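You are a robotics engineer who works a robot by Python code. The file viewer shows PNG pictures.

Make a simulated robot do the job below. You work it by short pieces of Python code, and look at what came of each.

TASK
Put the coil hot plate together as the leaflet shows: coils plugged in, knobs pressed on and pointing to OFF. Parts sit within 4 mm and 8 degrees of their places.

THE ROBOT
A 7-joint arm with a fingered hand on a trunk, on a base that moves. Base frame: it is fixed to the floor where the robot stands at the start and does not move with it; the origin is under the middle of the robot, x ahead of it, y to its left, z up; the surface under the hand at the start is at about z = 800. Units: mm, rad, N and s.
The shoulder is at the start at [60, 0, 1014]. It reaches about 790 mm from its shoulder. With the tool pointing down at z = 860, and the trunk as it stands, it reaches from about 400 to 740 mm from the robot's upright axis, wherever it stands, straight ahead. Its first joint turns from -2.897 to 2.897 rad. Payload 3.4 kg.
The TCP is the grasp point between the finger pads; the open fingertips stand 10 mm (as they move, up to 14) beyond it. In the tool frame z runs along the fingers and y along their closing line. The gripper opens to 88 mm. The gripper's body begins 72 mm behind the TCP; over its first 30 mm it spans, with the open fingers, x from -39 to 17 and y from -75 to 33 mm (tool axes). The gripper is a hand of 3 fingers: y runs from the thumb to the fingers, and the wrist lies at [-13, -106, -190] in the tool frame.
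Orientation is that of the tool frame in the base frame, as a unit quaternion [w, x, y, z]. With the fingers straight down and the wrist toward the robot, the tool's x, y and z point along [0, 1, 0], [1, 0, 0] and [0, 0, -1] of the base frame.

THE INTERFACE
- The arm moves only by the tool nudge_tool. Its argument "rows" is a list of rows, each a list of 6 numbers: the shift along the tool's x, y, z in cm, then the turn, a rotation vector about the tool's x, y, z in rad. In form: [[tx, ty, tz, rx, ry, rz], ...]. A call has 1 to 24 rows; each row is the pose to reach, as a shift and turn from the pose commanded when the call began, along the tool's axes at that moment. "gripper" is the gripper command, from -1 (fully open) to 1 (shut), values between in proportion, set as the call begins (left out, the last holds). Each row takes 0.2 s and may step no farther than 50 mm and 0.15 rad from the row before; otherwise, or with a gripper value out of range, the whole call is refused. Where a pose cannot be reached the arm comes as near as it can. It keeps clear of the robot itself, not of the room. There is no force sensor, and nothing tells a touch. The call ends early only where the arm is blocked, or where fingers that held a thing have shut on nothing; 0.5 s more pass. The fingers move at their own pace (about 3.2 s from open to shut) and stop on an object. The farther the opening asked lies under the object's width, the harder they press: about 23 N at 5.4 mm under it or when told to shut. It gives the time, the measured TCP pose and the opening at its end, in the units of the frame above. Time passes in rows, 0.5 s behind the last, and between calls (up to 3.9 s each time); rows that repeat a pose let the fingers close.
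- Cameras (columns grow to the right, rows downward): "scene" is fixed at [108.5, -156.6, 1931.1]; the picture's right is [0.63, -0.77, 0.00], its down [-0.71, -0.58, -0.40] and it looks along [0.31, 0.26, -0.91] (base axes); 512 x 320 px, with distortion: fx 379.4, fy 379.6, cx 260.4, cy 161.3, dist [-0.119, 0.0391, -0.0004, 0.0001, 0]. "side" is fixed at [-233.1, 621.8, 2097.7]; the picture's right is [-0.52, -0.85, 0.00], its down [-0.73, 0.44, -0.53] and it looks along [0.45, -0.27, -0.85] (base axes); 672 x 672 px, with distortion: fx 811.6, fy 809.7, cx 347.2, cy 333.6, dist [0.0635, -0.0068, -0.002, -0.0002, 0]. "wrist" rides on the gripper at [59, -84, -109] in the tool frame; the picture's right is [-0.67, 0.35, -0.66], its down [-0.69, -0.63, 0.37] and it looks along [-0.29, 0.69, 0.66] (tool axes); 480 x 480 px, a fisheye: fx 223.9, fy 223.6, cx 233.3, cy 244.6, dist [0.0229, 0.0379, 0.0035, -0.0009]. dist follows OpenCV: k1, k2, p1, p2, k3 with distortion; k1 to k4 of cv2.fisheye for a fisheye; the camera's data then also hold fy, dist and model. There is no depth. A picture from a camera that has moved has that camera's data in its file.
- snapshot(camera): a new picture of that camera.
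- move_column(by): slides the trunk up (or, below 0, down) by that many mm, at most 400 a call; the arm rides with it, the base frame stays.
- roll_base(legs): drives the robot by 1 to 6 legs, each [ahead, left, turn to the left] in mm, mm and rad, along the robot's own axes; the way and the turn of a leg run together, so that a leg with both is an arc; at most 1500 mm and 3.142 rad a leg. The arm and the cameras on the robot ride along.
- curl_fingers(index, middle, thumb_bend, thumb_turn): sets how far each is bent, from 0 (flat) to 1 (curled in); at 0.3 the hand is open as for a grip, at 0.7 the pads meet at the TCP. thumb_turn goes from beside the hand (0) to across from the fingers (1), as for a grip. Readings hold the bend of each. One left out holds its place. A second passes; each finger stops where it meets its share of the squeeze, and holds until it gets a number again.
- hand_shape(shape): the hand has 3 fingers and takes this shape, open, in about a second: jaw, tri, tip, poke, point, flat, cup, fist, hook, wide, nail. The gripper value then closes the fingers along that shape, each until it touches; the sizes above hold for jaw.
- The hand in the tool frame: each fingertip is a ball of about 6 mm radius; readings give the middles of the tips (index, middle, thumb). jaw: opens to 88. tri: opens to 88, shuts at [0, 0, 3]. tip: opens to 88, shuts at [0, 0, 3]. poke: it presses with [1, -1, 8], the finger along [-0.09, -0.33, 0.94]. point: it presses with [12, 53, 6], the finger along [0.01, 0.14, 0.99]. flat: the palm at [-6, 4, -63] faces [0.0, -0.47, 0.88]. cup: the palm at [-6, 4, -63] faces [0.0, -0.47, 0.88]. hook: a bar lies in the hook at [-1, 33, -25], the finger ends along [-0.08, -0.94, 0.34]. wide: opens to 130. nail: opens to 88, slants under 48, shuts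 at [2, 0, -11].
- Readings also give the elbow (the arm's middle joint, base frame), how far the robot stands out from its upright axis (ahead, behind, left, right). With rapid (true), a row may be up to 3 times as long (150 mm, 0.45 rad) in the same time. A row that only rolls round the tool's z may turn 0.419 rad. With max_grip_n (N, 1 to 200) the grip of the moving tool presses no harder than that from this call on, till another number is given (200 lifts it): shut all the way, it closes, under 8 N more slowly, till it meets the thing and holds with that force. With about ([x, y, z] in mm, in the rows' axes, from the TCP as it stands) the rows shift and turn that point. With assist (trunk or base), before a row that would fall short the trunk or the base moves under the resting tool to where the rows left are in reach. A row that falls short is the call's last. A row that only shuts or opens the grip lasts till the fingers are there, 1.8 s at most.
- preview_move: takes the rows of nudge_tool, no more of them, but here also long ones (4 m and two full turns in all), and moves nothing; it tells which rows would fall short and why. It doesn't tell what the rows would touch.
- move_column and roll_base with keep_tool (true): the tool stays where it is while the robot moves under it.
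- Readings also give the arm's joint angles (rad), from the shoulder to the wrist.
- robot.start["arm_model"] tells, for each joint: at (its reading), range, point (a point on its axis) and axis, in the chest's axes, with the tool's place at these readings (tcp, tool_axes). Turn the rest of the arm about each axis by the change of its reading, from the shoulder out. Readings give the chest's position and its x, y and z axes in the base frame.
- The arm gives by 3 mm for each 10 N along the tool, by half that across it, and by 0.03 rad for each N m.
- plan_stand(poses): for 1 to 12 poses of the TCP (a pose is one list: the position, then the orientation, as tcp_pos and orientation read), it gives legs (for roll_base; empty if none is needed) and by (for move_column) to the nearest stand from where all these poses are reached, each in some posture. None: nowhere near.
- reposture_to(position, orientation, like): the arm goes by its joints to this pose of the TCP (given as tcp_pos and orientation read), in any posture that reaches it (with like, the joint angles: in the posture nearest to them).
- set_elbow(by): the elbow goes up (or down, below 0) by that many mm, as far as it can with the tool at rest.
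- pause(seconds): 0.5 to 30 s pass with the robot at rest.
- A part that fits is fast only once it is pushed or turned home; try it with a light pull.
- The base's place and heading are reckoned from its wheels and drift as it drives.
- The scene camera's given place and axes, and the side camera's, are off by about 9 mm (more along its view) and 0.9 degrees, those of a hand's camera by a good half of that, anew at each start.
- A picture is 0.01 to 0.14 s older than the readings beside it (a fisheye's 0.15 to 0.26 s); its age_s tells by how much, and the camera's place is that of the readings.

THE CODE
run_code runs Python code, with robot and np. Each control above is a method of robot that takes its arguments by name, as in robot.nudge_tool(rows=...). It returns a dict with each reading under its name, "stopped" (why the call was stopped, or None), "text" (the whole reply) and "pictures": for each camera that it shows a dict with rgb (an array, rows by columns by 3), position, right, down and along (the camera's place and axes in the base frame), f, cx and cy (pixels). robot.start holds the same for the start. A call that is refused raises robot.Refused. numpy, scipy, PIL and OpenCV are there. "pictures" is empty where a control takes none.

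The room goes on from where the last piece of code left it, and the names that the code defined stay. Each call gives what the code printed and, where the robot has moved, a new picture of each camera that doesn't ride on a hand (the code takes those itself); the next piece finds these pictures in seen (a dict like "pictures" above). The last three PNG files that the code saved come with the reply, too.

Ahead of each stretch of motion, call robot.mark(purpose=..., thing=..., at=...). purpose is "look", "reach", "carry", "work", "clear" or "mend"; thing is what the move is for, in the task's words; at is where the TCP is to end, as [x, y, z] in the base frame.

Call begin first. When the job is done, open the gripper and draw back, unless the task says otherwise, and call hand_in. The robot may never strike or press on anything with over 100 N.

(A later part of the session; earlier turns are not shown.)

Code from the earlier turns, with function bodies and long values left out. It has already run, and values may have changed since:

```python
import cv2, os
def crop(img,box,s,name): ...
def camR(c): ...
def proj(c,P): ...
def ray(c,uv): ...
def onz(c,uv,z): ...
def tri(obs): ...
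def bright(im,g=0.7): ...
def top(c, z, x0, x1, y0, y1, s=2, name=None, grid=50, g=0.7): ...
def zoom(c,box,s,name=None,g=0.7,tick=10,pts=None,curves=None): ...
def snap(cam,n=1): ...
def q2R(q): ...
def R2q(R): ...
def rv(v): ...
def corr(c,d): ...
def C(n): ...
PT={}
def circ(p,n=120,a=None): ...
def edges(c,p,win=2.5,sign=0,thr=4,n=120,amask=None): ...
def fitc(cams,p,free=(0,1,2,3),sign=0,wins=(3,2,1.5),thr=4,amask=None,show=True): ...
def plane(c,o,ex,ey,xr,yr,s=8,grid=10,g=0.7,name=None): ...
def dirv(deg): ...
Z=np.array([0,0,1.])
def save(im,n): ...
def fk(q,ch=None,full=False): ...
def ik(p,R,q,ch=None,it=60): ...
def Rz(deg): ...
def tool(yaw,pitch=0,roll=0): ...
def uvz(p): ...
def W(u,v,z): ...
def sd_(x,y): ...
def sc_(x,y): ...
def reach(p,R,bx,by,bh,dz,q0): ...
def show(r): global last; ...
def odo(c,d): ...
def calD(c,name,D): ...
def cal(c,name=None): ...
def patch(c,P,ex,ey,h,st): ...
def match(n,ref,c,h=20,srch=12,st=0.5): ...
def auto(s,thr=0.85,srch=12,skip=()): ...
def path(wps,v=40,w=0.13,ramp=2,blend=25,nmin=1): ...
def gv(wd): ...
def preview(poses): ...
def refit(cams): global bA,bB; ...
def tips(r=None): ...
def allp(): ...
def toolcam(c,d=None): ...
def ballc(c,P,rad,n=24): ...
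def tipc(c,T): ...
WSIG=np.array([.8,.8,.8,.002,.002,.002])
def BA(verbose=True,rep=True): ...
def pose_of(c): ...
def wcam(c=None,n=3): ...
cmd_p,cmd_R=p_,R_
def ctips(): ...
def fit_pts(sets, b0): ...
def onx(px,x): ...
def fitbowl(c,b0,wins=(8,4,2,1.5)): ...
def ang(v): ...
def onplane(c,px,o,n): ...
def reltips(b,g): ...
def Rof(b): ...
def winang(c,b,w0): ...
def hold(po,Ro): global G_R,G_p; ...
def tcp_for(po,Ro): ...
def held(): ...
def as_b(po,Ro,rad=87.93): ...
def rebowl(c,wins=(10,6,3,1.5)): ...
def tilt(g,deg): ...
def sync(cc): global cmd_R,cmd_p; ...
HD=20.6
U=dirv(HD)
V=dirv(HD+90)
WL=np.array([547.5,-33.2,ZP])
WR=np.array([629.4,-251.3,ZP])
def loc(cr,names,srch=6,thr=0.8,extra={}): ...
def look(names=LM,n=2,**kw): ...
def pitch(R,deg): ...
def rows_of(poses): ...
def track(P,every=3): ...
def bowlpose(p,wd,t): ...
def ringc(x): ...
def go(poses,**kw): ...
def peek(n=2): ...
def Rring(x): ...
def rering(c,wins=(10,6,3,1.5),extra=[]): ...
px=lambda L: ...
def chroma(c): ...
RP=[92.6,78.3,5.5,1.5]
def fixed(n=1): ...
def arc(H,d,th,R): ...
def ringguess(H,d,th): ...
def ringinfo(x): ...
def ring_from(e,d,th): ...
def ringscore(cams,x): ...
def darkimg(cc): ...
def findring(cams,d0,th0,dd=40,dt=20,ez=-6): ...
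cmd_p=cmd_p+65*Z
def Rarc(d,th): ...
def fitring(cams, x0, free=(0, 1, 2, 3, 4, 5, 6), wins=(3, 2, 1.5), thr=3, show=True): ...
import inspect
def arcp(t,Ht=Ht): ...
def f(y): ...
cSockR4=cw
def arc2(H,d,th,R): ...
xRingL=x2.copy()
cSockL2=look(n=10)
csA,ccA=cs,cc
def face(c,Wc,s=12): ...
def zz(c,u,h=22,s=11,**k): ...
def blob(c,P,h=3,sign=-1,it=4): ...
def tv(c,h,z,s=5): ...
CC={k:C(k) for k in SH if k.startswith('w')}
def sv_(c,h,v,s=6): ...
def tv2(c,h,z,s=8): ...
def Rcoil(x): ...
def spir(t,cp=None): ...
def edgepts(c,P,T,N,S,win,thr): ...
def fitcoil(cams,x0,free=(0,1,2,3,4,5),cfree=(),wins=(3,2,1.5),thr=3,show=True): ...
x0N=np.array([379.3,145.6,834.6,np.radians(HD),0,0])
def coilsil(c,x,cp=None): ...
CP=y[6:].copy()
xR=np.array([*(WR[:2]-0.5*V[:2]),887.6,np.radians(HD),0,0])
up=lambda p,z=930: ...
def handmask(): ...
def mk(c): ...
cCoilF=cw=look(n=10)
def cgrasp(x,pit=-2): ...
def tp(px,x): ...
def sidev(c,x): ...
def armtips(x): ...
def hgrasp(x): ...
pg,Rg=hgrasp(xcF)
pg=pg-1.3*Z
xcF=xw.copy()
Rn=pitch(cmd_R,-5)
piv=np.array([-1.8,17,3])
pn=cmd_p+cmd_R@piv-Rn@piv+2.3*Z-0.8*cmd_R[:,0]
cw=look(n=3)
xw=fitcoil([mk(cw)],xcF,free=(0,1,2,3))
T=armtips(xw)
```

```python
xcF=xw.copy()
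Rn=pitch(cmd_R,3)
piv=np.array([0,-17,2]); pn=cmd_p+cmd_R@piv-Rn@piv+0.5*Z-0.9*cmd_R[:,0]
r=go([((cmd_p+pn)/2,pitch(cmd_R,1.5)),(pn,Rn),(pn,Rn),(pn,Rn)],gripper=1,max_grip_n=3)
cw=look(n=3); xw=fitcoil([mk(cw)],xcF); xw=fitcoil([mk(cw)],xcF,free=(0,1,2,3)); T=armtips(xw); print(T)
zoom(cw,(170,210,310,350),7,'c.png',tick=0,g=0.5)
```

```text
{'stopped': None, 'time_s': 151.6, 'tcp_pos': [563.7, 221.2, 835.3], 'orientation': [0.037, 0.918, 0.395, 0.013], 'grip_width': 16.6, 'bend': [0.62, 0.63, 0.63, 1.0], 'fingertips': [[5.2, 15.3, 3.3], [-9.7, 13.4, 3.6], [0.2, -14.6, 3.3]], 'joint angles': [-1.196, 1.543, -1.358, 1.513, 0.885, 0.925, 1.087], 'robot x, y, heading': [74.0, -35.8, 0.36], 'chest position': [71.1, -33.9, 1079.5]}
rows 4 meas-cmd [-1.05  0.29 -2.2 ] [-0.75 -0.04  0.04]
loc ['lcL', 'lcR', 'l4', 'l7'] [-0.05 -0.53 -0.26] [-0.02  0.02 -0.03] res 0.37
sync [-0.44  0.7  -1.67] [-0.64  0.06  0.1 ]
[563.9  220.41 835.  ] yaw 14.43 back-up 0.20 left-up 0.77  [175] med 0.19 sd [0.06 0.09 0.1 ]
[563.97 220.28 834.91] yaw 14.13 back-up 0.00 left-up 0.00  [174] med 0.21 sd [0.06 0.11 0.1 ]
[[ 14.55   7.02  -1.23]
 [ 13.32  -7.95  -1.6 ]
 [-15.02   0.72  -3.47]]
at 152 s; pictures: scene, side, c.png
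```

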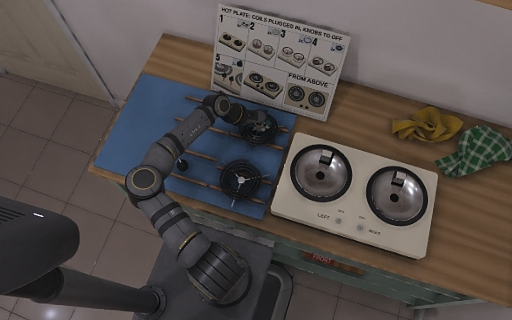

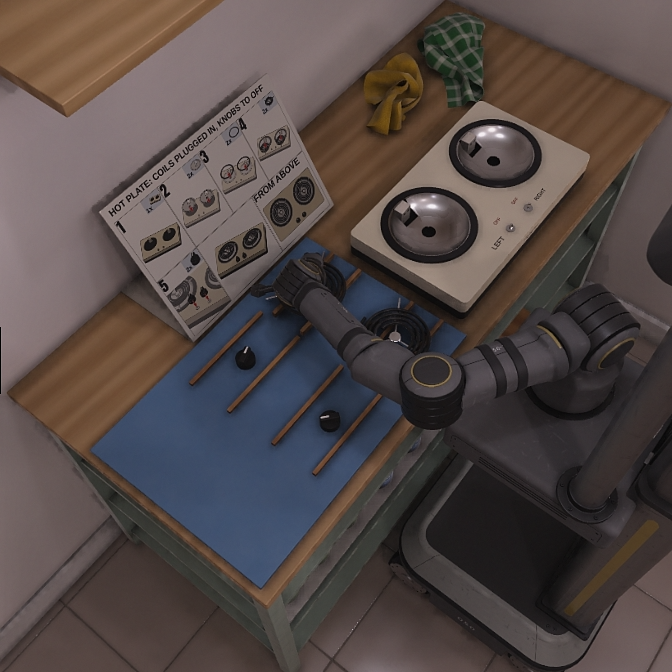

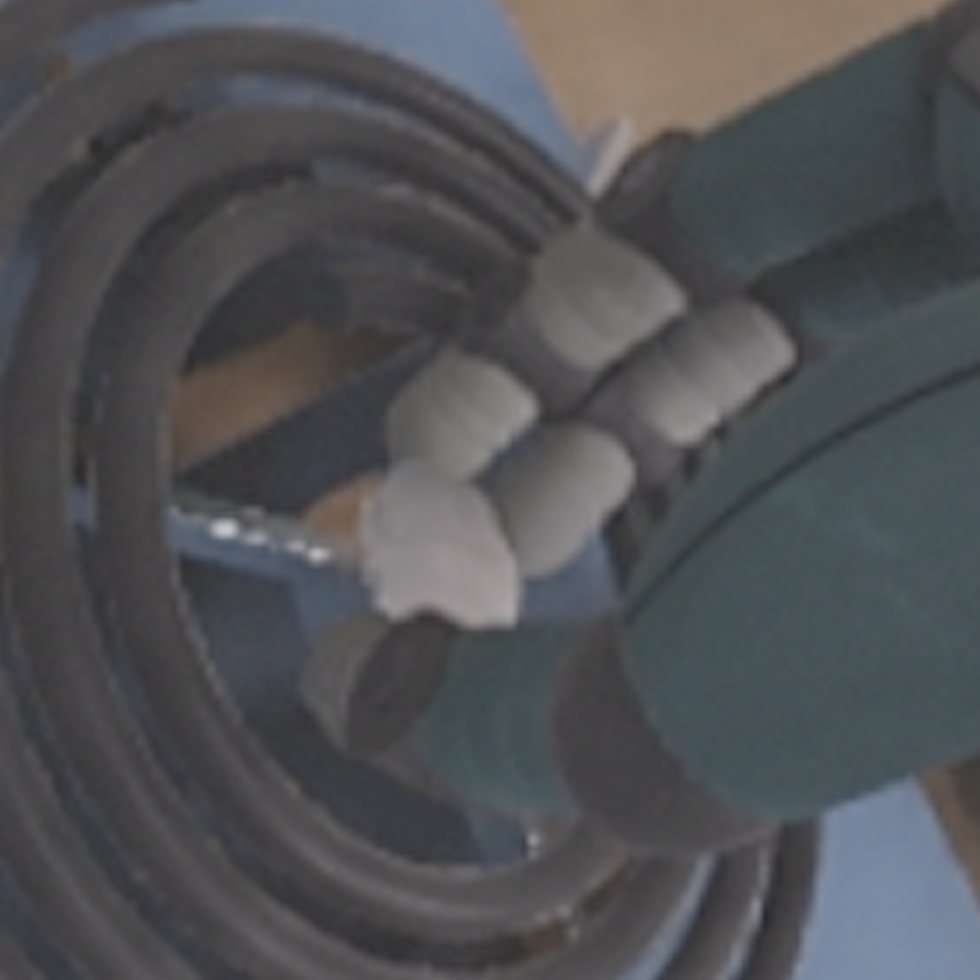

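```python
cw=look(n=10)
def ballc(c,P,r_):
    d=P-c['position']; d/=np.linalg.norm(d); a=np.cross(d,Z); a/=np.linalg.norm(a); b=np.cross(d,a); t=np.linspace(0,2*np.pi,50)[:,None]
    return P+r_*(np.cos(t)*a+np.sin(t)*b)
def balls(c): return [ballc(c,t,r_) for t,r_ in zip(ctips(),(5.7,5.7,6.3))]
xw=fitcoil([mk(cw)],xcF,free=(0,1,2,3))
zoom(cw,(200,245,280,325),12,'c.png',tick=0,g=0.5,curves=balls(cw)+[circ([*xw[:3],10.65])],pts=ctips())
zoom(cw,(200,245,280,325),12,'b.png',tick=0,g=0.5)
```

```text
loc ['lcL', 'lcR', 'l4', 'l7'] [-0.05 -0.53 -0.26] [-0.02  0.02 -0.03] res 0.37
sync [-0.  0.  0.] [-0.  0.  0.]
[563.97 220.27 834.89] yaw 14.13 back-up 0.00 left-up 0.00  [176] med 0.21 sd [0.06 0.11 0.1 ]
at 152 s; pictures: c.png, b.png
```

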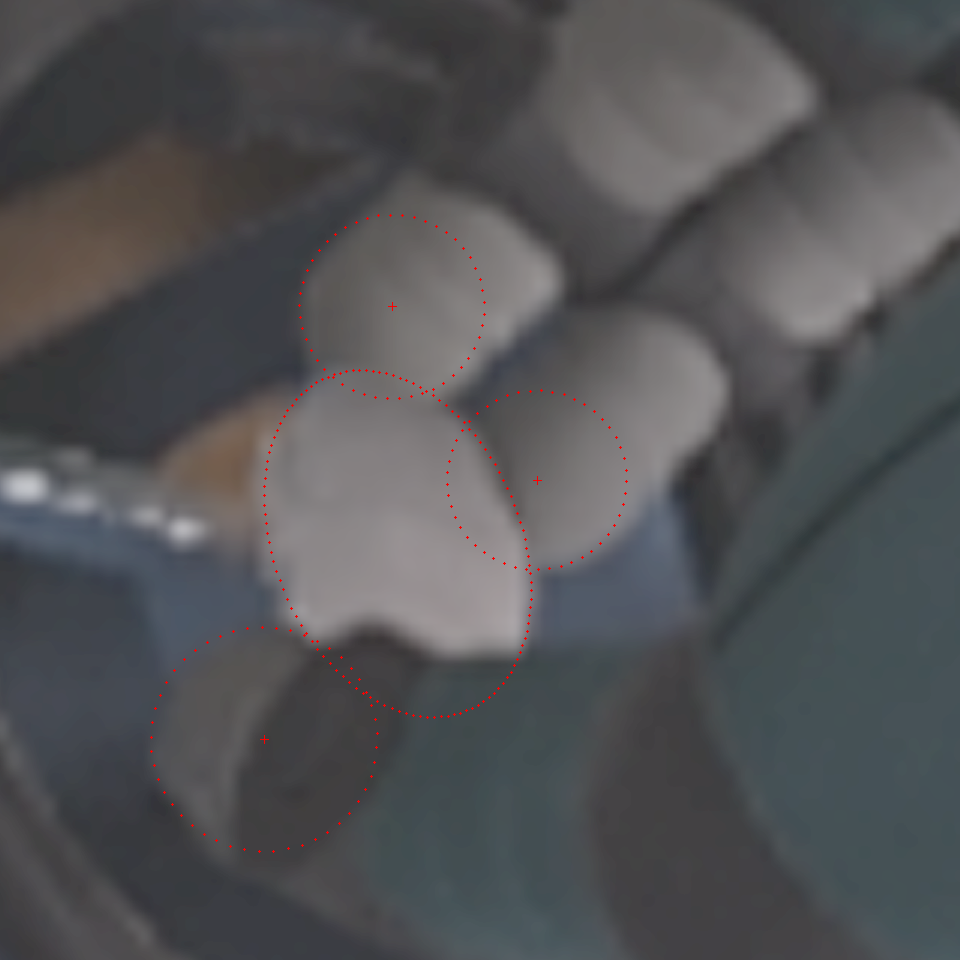

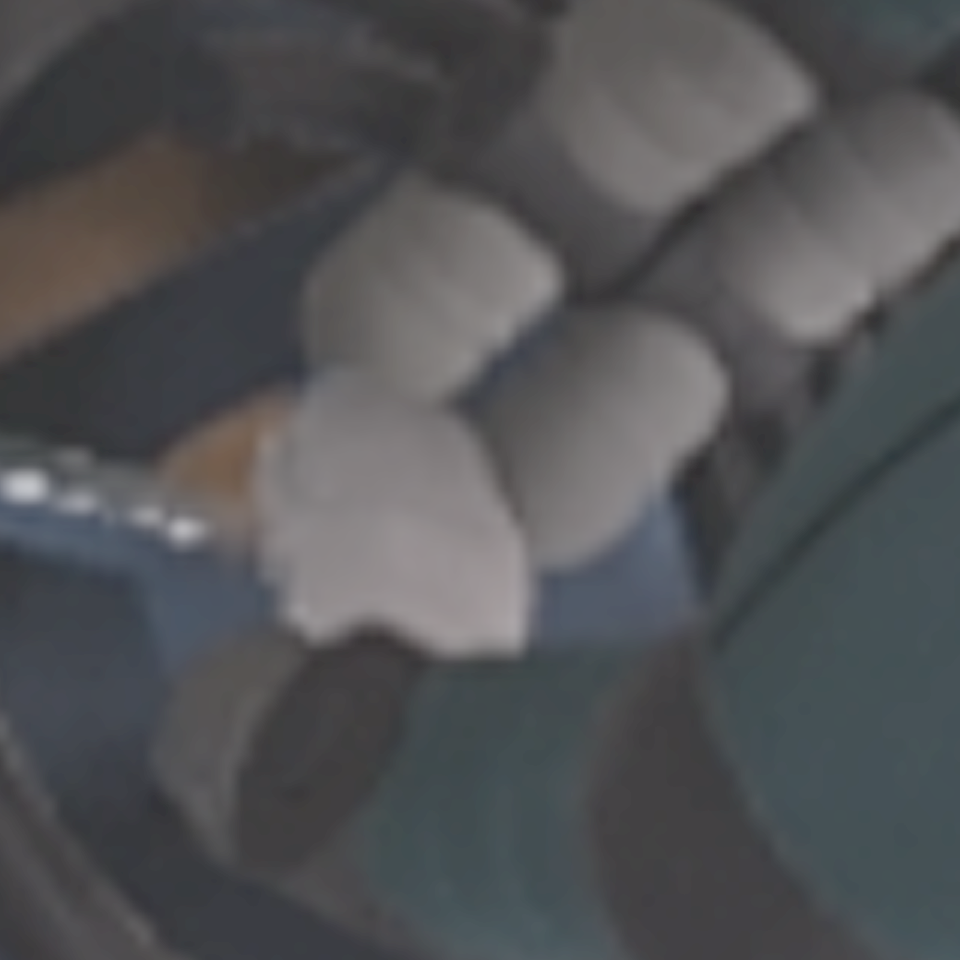

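```python
r=go([(cmd_p,cmd_R)],gripper=1,max_grip_n=20)
cw=look(n=2); xw=fitcoil([mk(cw)],xw,wins=(4,3,2,1.5)); T=armtips(xw); print(T)
if T[:,2].max()<0:
    robot.mark(purpose='carry',thing='coil',at=[float(v) for v in xR[:3]])
    r=go([(cmd_p+k*Z,cmd_R) for k in (3,7,12,17,20,21)])
    cw=look(n=3); g_=xw.copy(); g_[2]+=17; xw=fitcoil([mk(cw)],g_,wins=(8,6,4,3,2,1.5)); print(armtips(xw))
zoom(cw,(110,180,330,400),4.5,'c.png',tick=0,g=0.5,curves=[coilsil(cw,xw)[0]])
```

```text
{'stopped': None, 'time_s': 152.3, 'tcp_pos': [564.0, 221.6, 835.3], 'orientation': [0.038, 0.917, 0.396, 0.013], 'grip_width': 14.9, 'bend': [0.63, 0.64, 0.64, 1.0], 'fingertips': [[4.5, 13.0, 2.8], [-8.7, 12.5, 2.7], [-0.1, -12.9, 1.2]], 'joint angles': [-1.196, 1.545, -1.358, 1.511, 0.885, 0.925, 1.087], 'robot x, y, heading': [74.1, -35.8, 0.36], 'chest position': [71.2, -33.7, 1079.5]}
rows 1 meas-cmd [-0.3  -0.01 -0.53] [-0.22 -0.14  0.09]
loc ['lcL', 'lcR', 'l4', 'l7'] [-0.03 -0.08  0.07] [ 0.06  0.03 -0.05] res 0.36
sync [ 0.01  0.22 -0.09] [-0.07 -0.1   0.08]
[563.97 220.22 834.84] yaw 14.48 back-up 0.26 left-up 0.63  [169] med 0.19 sd [0.07 0.1  0.11]
[[ 12.1    6.36  -0.88]
 [ 12.1   -6.85  -0.63]
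 [-13.64   0.75  -1.41]]
{'stopped': None, 'time_s': 153.9, 'tcp_pos': [564.0, 219.0, 851.1], 'orientation': [0.034, 0.918, 0.395, 0.011], 'grip_width': 14.1, 'bend': [0.64, 0.64, 0.64, 1.0], 'fingertips': [[4.5, 13.0, 2.8], [-10.7, 12.6, 3.1], [-0.1, -12.9, 1.2]], 'joint angles': [-1.201, 1.503, -1.375, 1.532, 0.869, 0.939, 1.063], 'robot x, y, heading': [74.1, -35.8, 0.36], 'chest position': [74.3, -33.2, 1080.0]}
rows 6 meas-cmd [-0.31 -2.83 -5.64] [ 0.19  0.35 -0.14]
loc ['lcL', 'lcR', 'l4', 'l7'] [-0.36  0.81  0.64] [0.09 0.04 0.  ] res 0.4
sync [-0.1  -1.79 -5.64] [ 0.32  0.46 -0.23]
[563.5  218.14 850.19] yaw 13.57 back-up 0.61 left-up 1.92  [173] med 0.20 sd [0.07 0.1  0.11]
[[ 12.06   6.95  -0.92]
 [ 12.45  -8.26  -0.74]
 [-13.62   1.03  -1.51]]
at 154 s; pictures: scene, side, c.png
```

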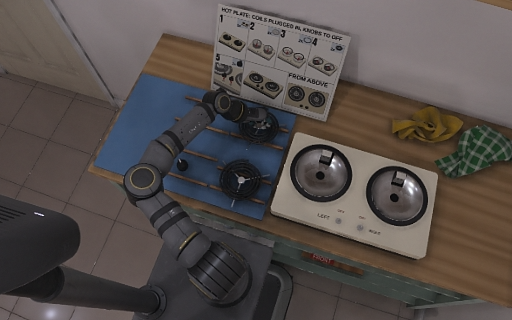

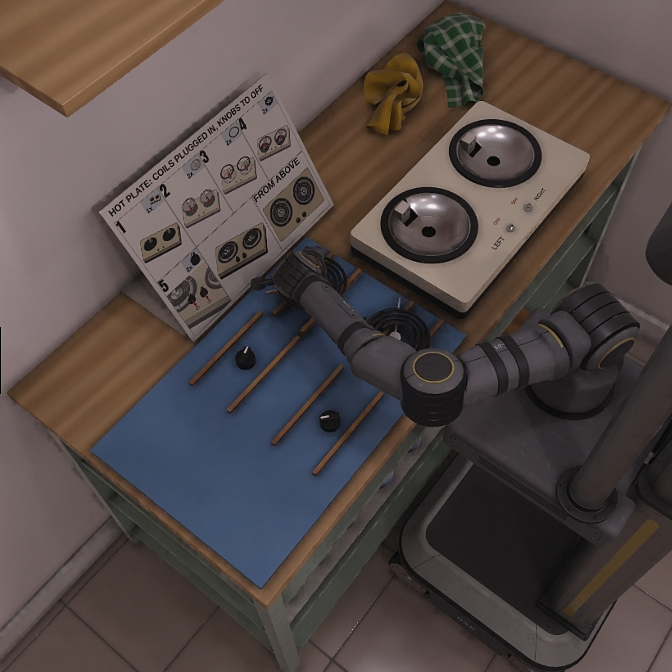

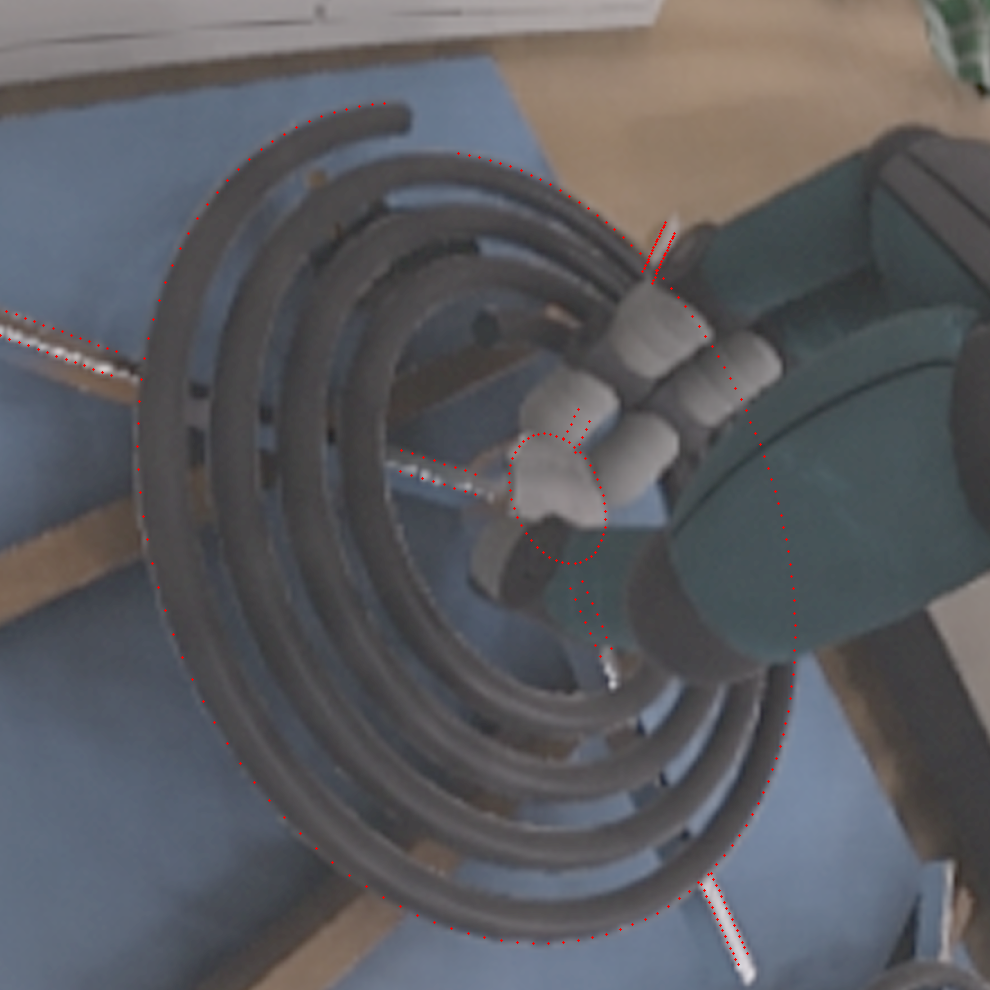

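```python
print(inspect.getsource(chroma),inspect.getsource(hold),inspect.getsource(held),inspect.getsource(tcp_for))
cHold=cw=look(n=12); cs,cc=fixed(4)
def handmask2():
    m=np.zeros((480,480),np.uint8)
    cv2.fillPoly(m,[np.array([(480,225),(420,250),(400,240),(360,212),(300,200),(255,228),(238,255),(223,268),(223,277),(238,280),(244,293),(256,292),(258,296),(240,295),(230,292),(214,297),(212,312),(228,326),(245,333),(268,337),(290,328),(320,318),(372,375),(378,430),(420,460),(480,460)],np.int32)],1)
    return m>0
HM2=handmask2()
def tubesil(c,x,cp=None):
    cp=CP if cp is None else cp
    Ro=Rcoil(x); o=Ro.T@(c['position']-x[:3]); P=[];T=[];N=[]
    t=np.linspace(0.1,8*np.pi-0.03,520)
    p=spir(t,cp); tt=spir(t+1e-3,cp)-p; n=np.cross(tt,o-p); n/=np.linalg.norm(n,axis=1)[:,None]
    for sg in (1,-1): P.append(p+sg*cp[2]*n);T.append(tt);N.append(sg*n)
    P,T,N=[np.vstack(k)@Ro.T for k in (P,T,N)]; T/=np.linalg.norm(T,axis=1)[:,None]
    return P+x[:3],T,N,np.ones(len(P))
def fittube(cams,x0,free=(0,1,2,4,5),cfree=(),wins=(1.5,1.2,1.0),thr=3,show=True):
    global coilsil
    keep=coilsil; coilsil=tubesil
    try: return fitcoil(cams,x0,free,cfree,wins,thr,show)
    finally: coilsil=keep
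def mk2(c): c=dict(c); c['mask']=HM2; return c
x_=np.array([562.55,213,834.75,np.radians(20.3),0,0])
fittube([mk(cCoilF)],x_,cfree=(0,1,2)); y=fittube([mk(chroma(cCoilF))],x_,free=(0,1,4,5),cfree=(0,1,2))
y=fittube([mk(cCoilF)],x_,free=(0,1,4,5),cfree=(0,1,2))
fittube([mk2(cw)],xw,cfree=(2,)); fittube([mk2(chroma(cw))],xw,cfree=(2,))
fitcoil([mk2(cw)],xw); fitcoil([mk2(cw),cc],xw)
xw=fittube([mk2(cw)],xw,cfree=(2,))[:6]
Ro=Rcoil(xw)
save(plane(cw,xw[:3]-3.9*Ro[:,2],-Ro[:,1],Ro[:,0],(-100,100),(-100,100),5,grid=20,g=0.5),'a.png')
zoom(cw,(80,180,330,420),4,'c.png',tick=0,g=0.5,curves=[tubesil(cw,xw)[0][::3],coilsil(cw,xw)[0][150:]])
```

```text
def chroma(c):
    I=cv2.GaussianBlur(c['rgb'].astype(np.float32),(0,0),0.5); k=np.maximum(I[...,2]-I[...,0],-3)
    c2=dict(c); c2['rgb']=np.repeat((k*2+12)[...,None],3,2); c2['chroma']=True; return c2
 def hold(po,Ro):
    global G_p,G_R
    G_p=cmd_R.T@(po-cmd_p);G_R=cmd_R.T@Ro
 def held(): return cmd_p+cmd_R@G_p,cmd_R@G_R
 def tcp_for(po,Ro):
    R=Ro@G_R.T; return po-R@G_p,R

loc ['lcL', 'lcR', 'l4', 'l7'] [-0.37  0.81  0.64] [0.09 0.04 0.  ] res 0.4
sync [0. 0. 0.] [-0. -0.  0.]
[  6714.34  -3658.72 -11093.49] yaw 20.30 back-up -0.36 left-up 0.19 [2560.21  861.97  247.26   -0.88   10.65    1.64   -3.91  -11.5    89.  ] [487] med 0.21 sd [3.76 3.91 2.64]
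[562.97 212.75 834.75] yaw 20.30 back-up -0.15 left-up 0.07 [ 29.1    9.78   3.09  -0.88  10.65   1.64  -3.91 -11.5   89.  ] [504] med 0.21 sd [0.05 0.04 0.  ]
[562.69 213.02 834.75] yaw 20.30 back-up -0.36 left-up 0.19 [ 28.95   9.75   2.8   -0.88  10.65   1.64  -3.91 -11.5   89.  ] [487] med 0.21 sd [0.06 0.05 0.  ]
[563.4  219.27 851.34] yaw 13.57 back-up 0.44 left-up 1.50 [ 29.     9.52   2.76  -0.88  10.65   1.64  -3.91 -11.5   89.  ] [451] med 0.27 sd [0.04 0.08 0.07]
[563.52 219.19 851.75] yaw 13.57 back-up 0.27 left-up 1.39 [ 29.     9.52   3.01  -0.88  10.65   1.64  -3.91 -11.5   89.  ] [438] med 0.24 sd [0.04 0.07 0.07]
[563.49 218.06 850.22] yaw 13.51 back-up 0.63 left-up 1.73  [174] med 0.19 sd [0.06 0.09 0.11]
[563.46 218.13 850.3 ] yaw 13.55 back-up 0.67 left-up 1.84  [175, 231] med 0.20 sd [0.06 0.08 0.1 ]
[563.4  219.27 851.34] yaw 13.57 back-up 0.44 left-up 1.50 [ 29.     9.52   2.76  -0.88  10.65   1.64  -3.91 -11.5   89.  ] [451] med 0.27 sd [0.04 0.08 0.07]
at 154 s; pictures: a.png, c.png
```

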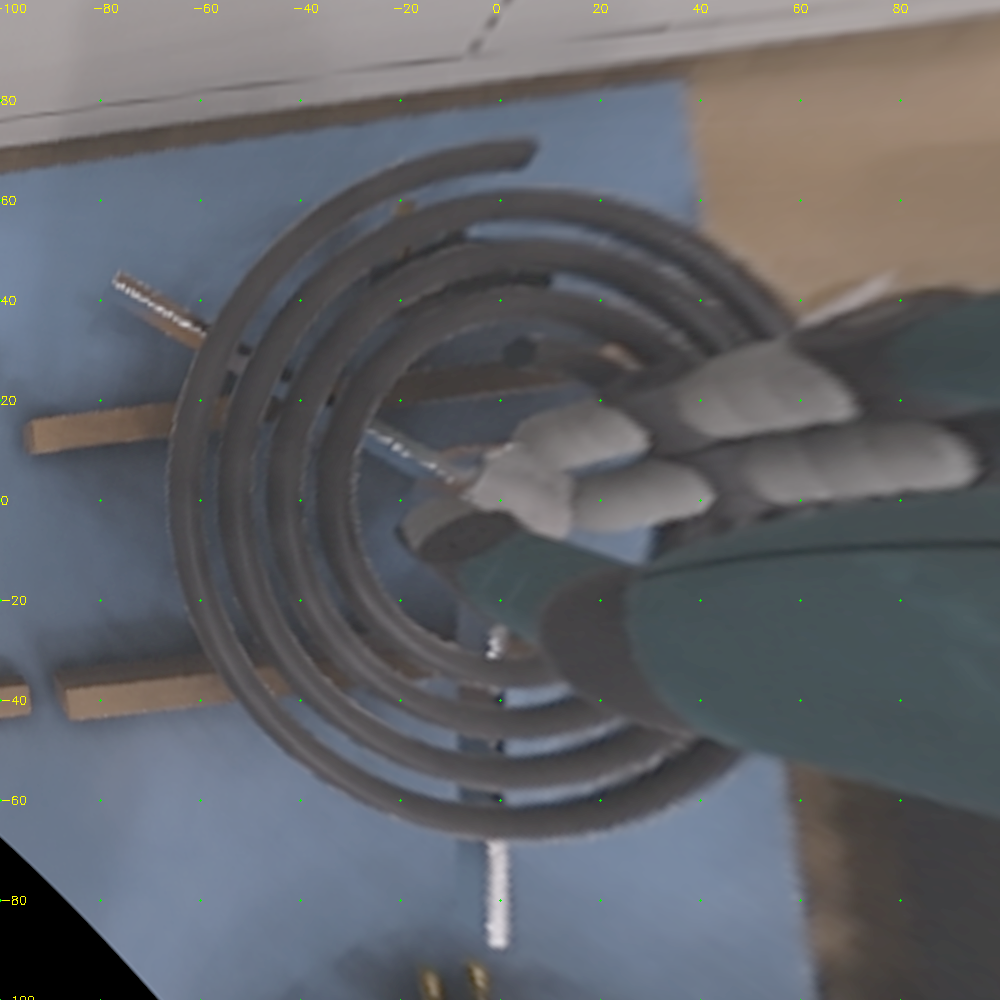

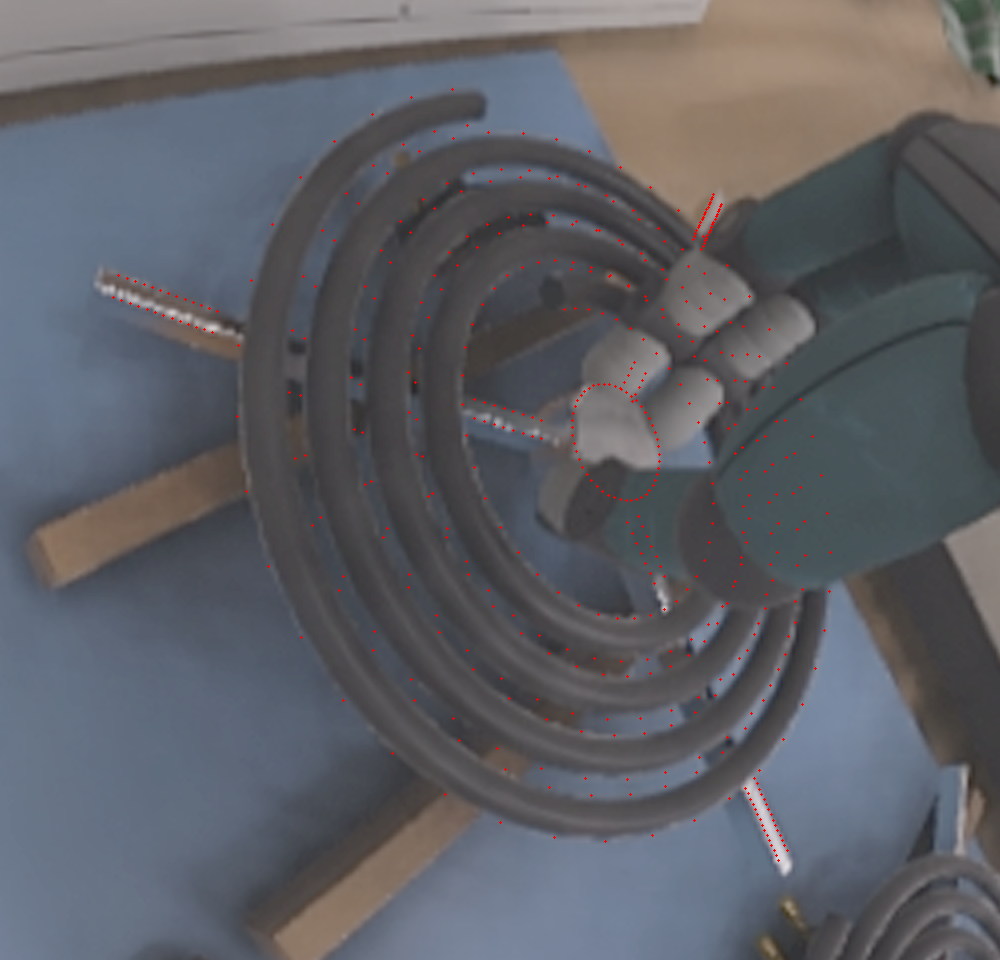

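```python
coilsil0=coilsil
def coilsil(c,x,cp=None):
    a=tubesil(c,x,cp); b=coilsil0(c,x,cp)
    return tuple(np.concatenate([a[k][::2],b[k][150:]]) for k in range(4))
CP[:4]=[28.95,9.75,2.85,-0.7]
y=fitcoil([CC[k] for k in ('w2','w1','w6','w7','w8','w9')],x0N,cfree=(3,4,5,6),wins=(1.5,1.2,1))
y2=fitcoil([mk(cCoilF)],x_,cfree=(3,4,5,6),wins=(1.5,1.2,1))
y3=fitcoil([mk2(cw)],xw,cfree=(3,4,5,6),wins=(1.5,1.2,1))
CP[3:7]=(y[9:13]+y2[9:13])/2; print(CP)
fitcoil([mk(cCoilF)],x_,wins=(1.5,1.2,1))
xw=fitcoil([mk2(cw)],xw,wins=(1.5,1.2,1))
Ro=Rcoil(xw); hold(xw[:3],Ro)
ims=[plane(cw,xw[:3]+z*Ro[:,2],-Ro[:,1],Ro[:,0],(-25,25),(20,80),10,grid=10,g=0.5) for z in (-0.7,-18.1)]
Ro2=Rcoil(y2); ims2=[plane(cCoilF,y2[:3]+z*Ro2[:,2],-Ro2[:,1],Ro2[:,0],(-25,25),(40,80),10,grid=10,g=0.5) for z in (-0.7,-18.1)]
save(np.vstack([np.hstack(ims),np.hstack(ims2)]),'a.png')
```

```text
[379.34 145.52 834.93] yaw 20.52 back-up -0.32 left-up 0.13 [ 28.95   9.75   2.85  -1.32  10.62   1.59  -3.82 -11.5   89.  ] [331, 155, 306, 302, 278, 411] med 0.22 sd [0.03 0.04 0.08]
[562.68 213.   834.1 ] yaw 20.24 back-up -0.24 left-up 0.22 [ 28.95   9.75   2.85  -0.3   11.     1.51  -3.5  -11.5   89.  ] [409] med 0.20 sd [0.04 0.06 0.17]
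[563.6  217.86 851.  ] yaw 13.31 back-up 0.52 left-up 1.13 [ 28.95   9.75   2.85  -1.82  12.     1.62  -4.85 -11.5   89.  ] [286] med 0.20 sd [0.06 0.1  0.99]
[ 28.95   9.75   2.85  -0.81  10.81   1.55  -3.66 -11.5   89.  ]
[562.67 212.99 834.39] yaw 20.20 back-up -0.18 left-up -0.02  [410] med 0.20 sd [0.05 0.07 0.1 ]
[563.54 217.84 849.92] yaw 13.42 back-up 0.68 left-up 1.08  [283] med 0.20 sd [0.05 0.1  0.09]
at 154 s; pictures: a.png
```

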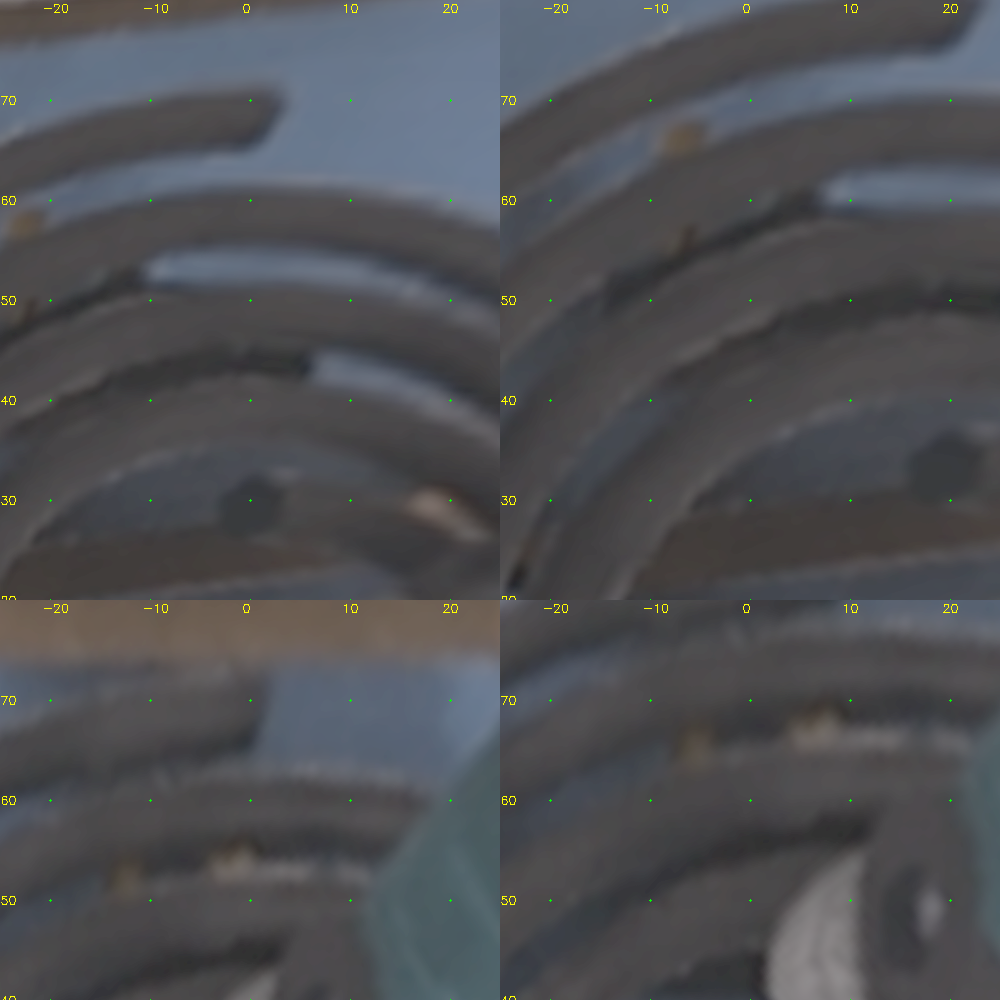

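```python
xR=np.array([*(WR[:2]-0.4*V[:2]),888.0,np.radians(HD),0,0]); xL=np.array([*(WL[:2]-0.5*V[:2]),888.0,np.radians(HD),0,0])
def ctcp(x,du=0,dz=0,dv=0,dyaw=0): return tcp_for(x[:3]+du*U+dv*V+dz*Z,Rz(HD+dyaw))
wps=[(cmd_p+[0,0,45],cmd_R),(cmd_p+[-2,-40,72],cmd_R),ctcp(xR,-19,32,45),ctcp(xR,-20,9)]
P=path(wps,v=32,ramp=3,blend=20); print(len(P)); track(P)
r=go(P)
def xheld():
    p_,R_=held(); return np.array([*p_,np.arctan2(R_[1,0],R_[0,0]),-R_[0,2],-R_[1,2]])
def rel(x,xt):
    Ro=Rcoil(x); tip=x[:3]+Ro@[67,0,-18.6]; print('hub uvz',uvz(x[:3]-xt[:3]),'pin tip from hole',uvz(tip-(xt[:3]+54*U-18.6*Z)),'yaw %.2f'%(np.degrees(x[3])-HD))
cw=look(n=4); cs,cc=fixed(3)
xp=xheld(); rel(xp,xR)
xw=fitcoil([mk2(cw)],xp,wins=(2,1.5,1.2,1)); rel(xw,xR); print(armtips(xw))
zoom(cw,(0,0,480,480),2,'c.png',tick=0,g=0.6)
zoom(cs,(430,80,580,220),7,'a.png',tick=0)
```

```text
21
1 [-1.21  1.49 -1.38  1.54  0.86  0.95  1.05] 0.0
4 [-1.24  1.38 -1.47  1.65  0.82  0.96  0.93] 0.0
7 [-1.19  1.25 -1.46  1.89  0.87  0.75  0.66] 0.0
10 [-1.02  1.08 -1.4   2.03  0.94  0.52  0.33] 0.0
13 [-0.71  0.84 -1.26  2.06  0.99  0.31 -0.05] 0.0
16 [-0.23  0.65 -0.98  1.98  1.03  0.18 -0.43] 0.0
19 [ 0.23  0.67 -0.67  1.8   1.11  0.16 -0.71] 0.0
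21 [ 0.3   0.7  -0.63  1.76  1.13  0.17 -0.74] 0.0
{'stopped': None, 'time_s': 158.6, 'tcp_pos': [609.6, -257.0, 896.0], 'orientation': [0.038, 0.892, 0.45, 0.007], 'grip_width': 14.3, 'bend': [0.64, 0.63, 0.64, 1.0], 'fingertips': [[4.5, 13.0, 2.8], [-10.3, 13.7, 2.9], [-1.4, -13.3, 1.5]], 'joint angles': [0.258, 0.716, -0.672, 1.763, 1.199, 0.187, -0.785], 'robot x, y, heading': [74.1, -35.8, 0.36], 'chest position': [72.7, -34.8, 1078.7]}
rows 21 meas-cmd [-1.62 -0.58 -2.13] [ 0.34 -0.02 -0.14]
no landmarks
sync [-2.48 -0.16  0.38] [ 0.34  0.05 -0.09]
hub uvz [-22.38   0.73   9.36] pin tip from hole [-9.36  0.74  9.45] yaw -0.09
[ 608.4  -259.08  897.71] yaw 21.07 back-up -0.38 left-up 0.98  [292] med 0.22 sd [0.06 0.1  0.11]
hub uvz [-22.4    0.51   9.71] pin tip from hole [-9.53  1.38  9.27] yaw 0.47
[[ 11.68   7.18  -0.95]
 [ 13.02  -7.58  -0.61]
 [-14.35   0.13  -1.9 ]]
at 159 s; pictures: scene, side, c.png, a.png
```

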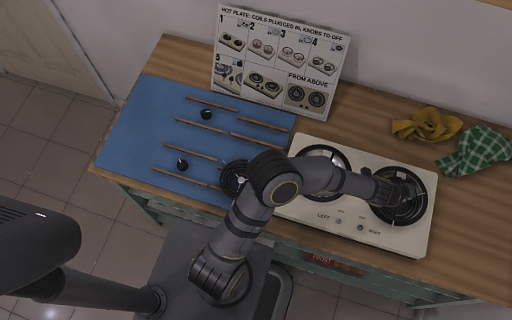

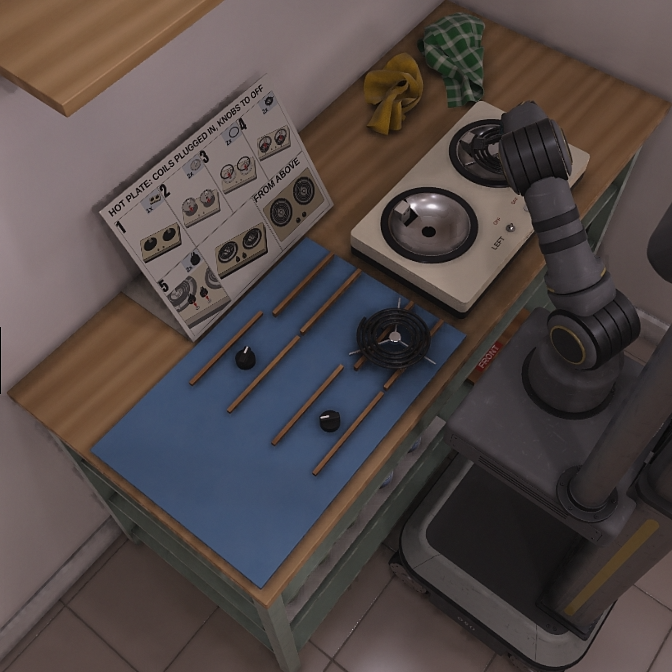

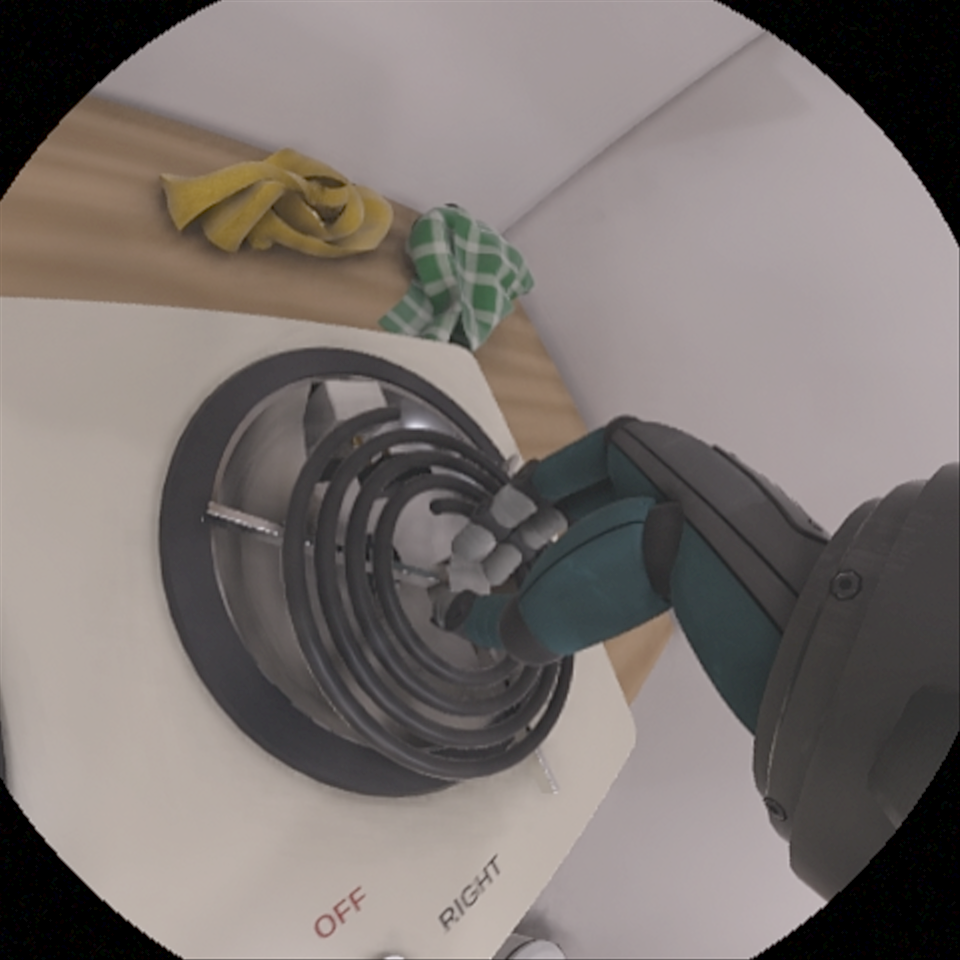

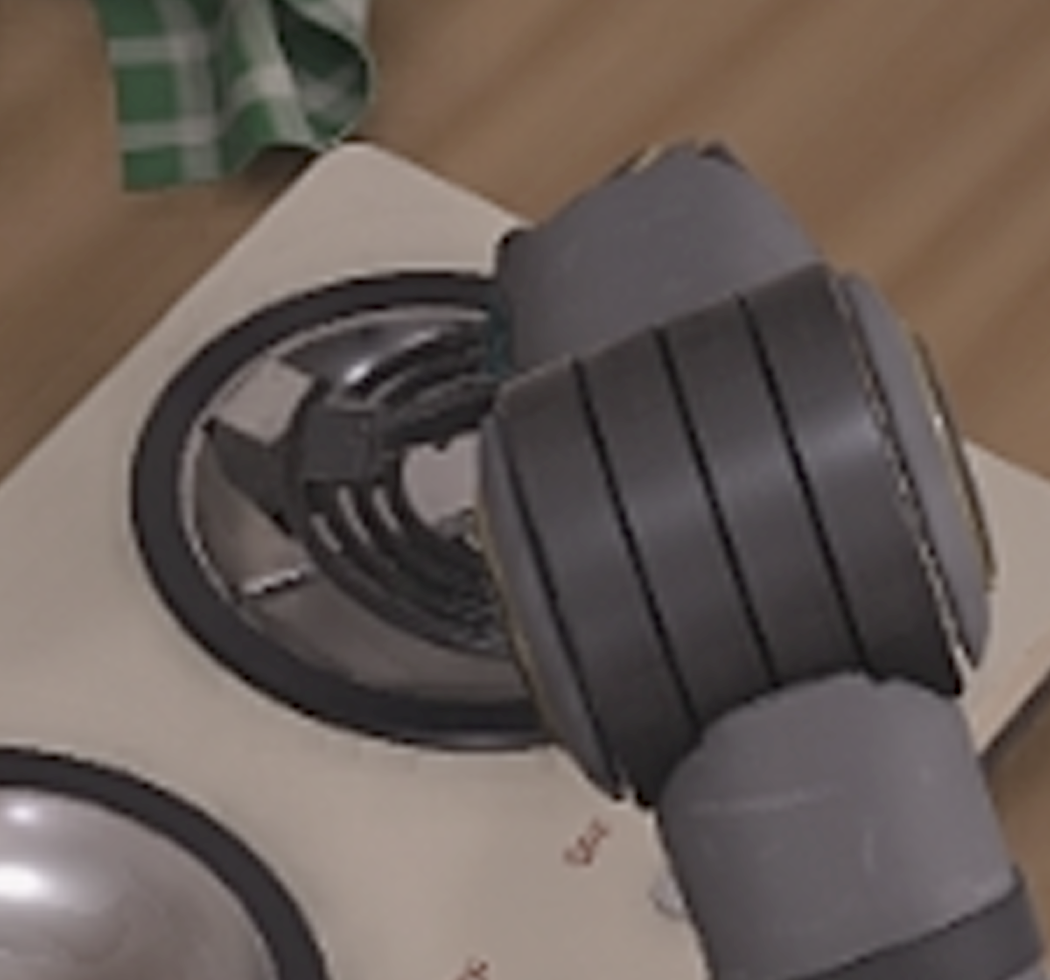

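```python
print({k:uvz(PT[k]) for k in ('tLEFT','tOFFL','tOFFR','tRIGHT','tR2')}); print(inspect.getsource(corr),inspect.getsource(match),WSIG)
cw=peek(n=8)
def pv(c,z,ur,vr,s=6,grid=10,g=0.7): return plane(c,[0,0,z],-V,U,(-vr[1],-vr[0]),ur,s,grid=grid,g=g)
zt=PT['tOFFR'][2]
save(np.vstack([pv(c,zt,(355,415),(-455,-290)) for c in (cw,cSockR4,cSockL2)]),'a.png')
save(np.vstack([np.hstack([pv(c,877.0,(540,600),(-485,-430),8) for c in cc_]) for cc_ in ((cw,cSockR4),(cSockL2,csA))]),'b.png')
fitring([mk2(cw)],[630,-251.8,876,*RP,0,0],free=(0,1,2),wins=(4,3,2,1.5))
fitring([csA,ccA,cSockL2],[630,-251.8,876,*RP,0,0],free=(0,1,2),wins=(3,2,1.5))
fitring([csA,ccA,cSockL2],[630,-251.8,876,*RP,0,0],free=(0,1,2,3,4,5,6),wins=(3,2,1.5))
fitring([csA,ccA,cSockL2],[*xRingL[:3],*RP,0,0],free=(0,1,2,3,4,5,6),wins=(3,2,1.5))
```

```text
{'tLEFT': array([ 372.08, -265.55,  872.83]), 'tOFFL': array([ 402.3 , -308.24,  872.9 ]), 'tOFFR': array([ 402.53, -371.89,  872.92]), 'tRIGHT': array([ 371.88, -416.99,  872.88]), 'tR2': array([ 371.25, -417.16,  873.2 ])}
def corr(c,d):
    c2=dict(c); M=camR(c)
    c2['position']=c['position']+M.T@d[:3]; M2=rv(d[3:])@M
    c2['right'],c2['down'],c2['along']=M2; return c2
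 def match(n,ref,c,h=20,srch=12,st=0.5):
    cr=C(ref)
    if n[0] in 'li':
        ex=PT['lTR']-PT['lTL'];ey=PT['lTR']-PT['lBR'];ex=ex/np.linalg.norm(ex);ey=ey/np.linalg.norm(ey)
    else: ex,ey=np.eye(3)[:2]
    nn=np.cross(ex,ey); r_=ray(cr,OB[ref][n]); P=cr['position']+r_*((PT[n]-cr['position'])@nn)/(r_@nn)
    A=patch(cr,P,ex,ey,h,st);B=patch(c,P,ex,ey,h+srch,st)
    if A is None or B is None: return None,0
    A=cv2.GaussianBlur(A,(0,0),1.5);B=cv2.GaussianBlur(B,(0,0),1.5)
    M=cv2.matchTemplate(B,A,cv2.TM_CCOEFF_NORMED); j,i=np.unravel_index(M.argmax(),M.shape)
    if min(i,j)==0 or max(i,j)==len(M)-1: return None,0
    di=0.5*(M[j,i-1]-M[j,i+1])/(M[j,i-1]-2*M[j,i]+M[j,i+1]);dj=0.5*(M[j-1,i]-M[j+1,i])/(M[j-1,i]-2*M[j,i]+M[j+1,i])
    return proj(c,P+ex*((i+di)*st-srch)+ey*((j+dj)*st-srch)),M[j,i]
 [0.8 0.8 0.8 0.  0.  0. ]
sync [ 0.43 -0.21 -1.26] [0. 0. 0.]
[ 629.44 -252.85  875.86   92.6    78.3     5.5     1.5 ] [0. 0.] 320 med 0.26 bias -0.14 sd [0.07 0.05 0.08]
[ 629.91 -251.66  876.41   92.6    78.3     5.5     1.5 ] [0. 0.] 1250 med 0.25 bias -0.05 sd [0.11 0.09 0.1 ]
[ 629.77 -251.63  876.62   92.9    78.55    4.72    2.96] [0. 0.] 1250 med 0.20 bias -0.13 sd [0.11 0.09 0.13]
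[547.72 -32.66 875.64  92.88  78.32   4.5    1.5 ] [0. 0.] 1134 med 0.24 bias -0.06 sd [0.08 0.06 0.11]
at 159 s; pictures: a.png, b.png
```

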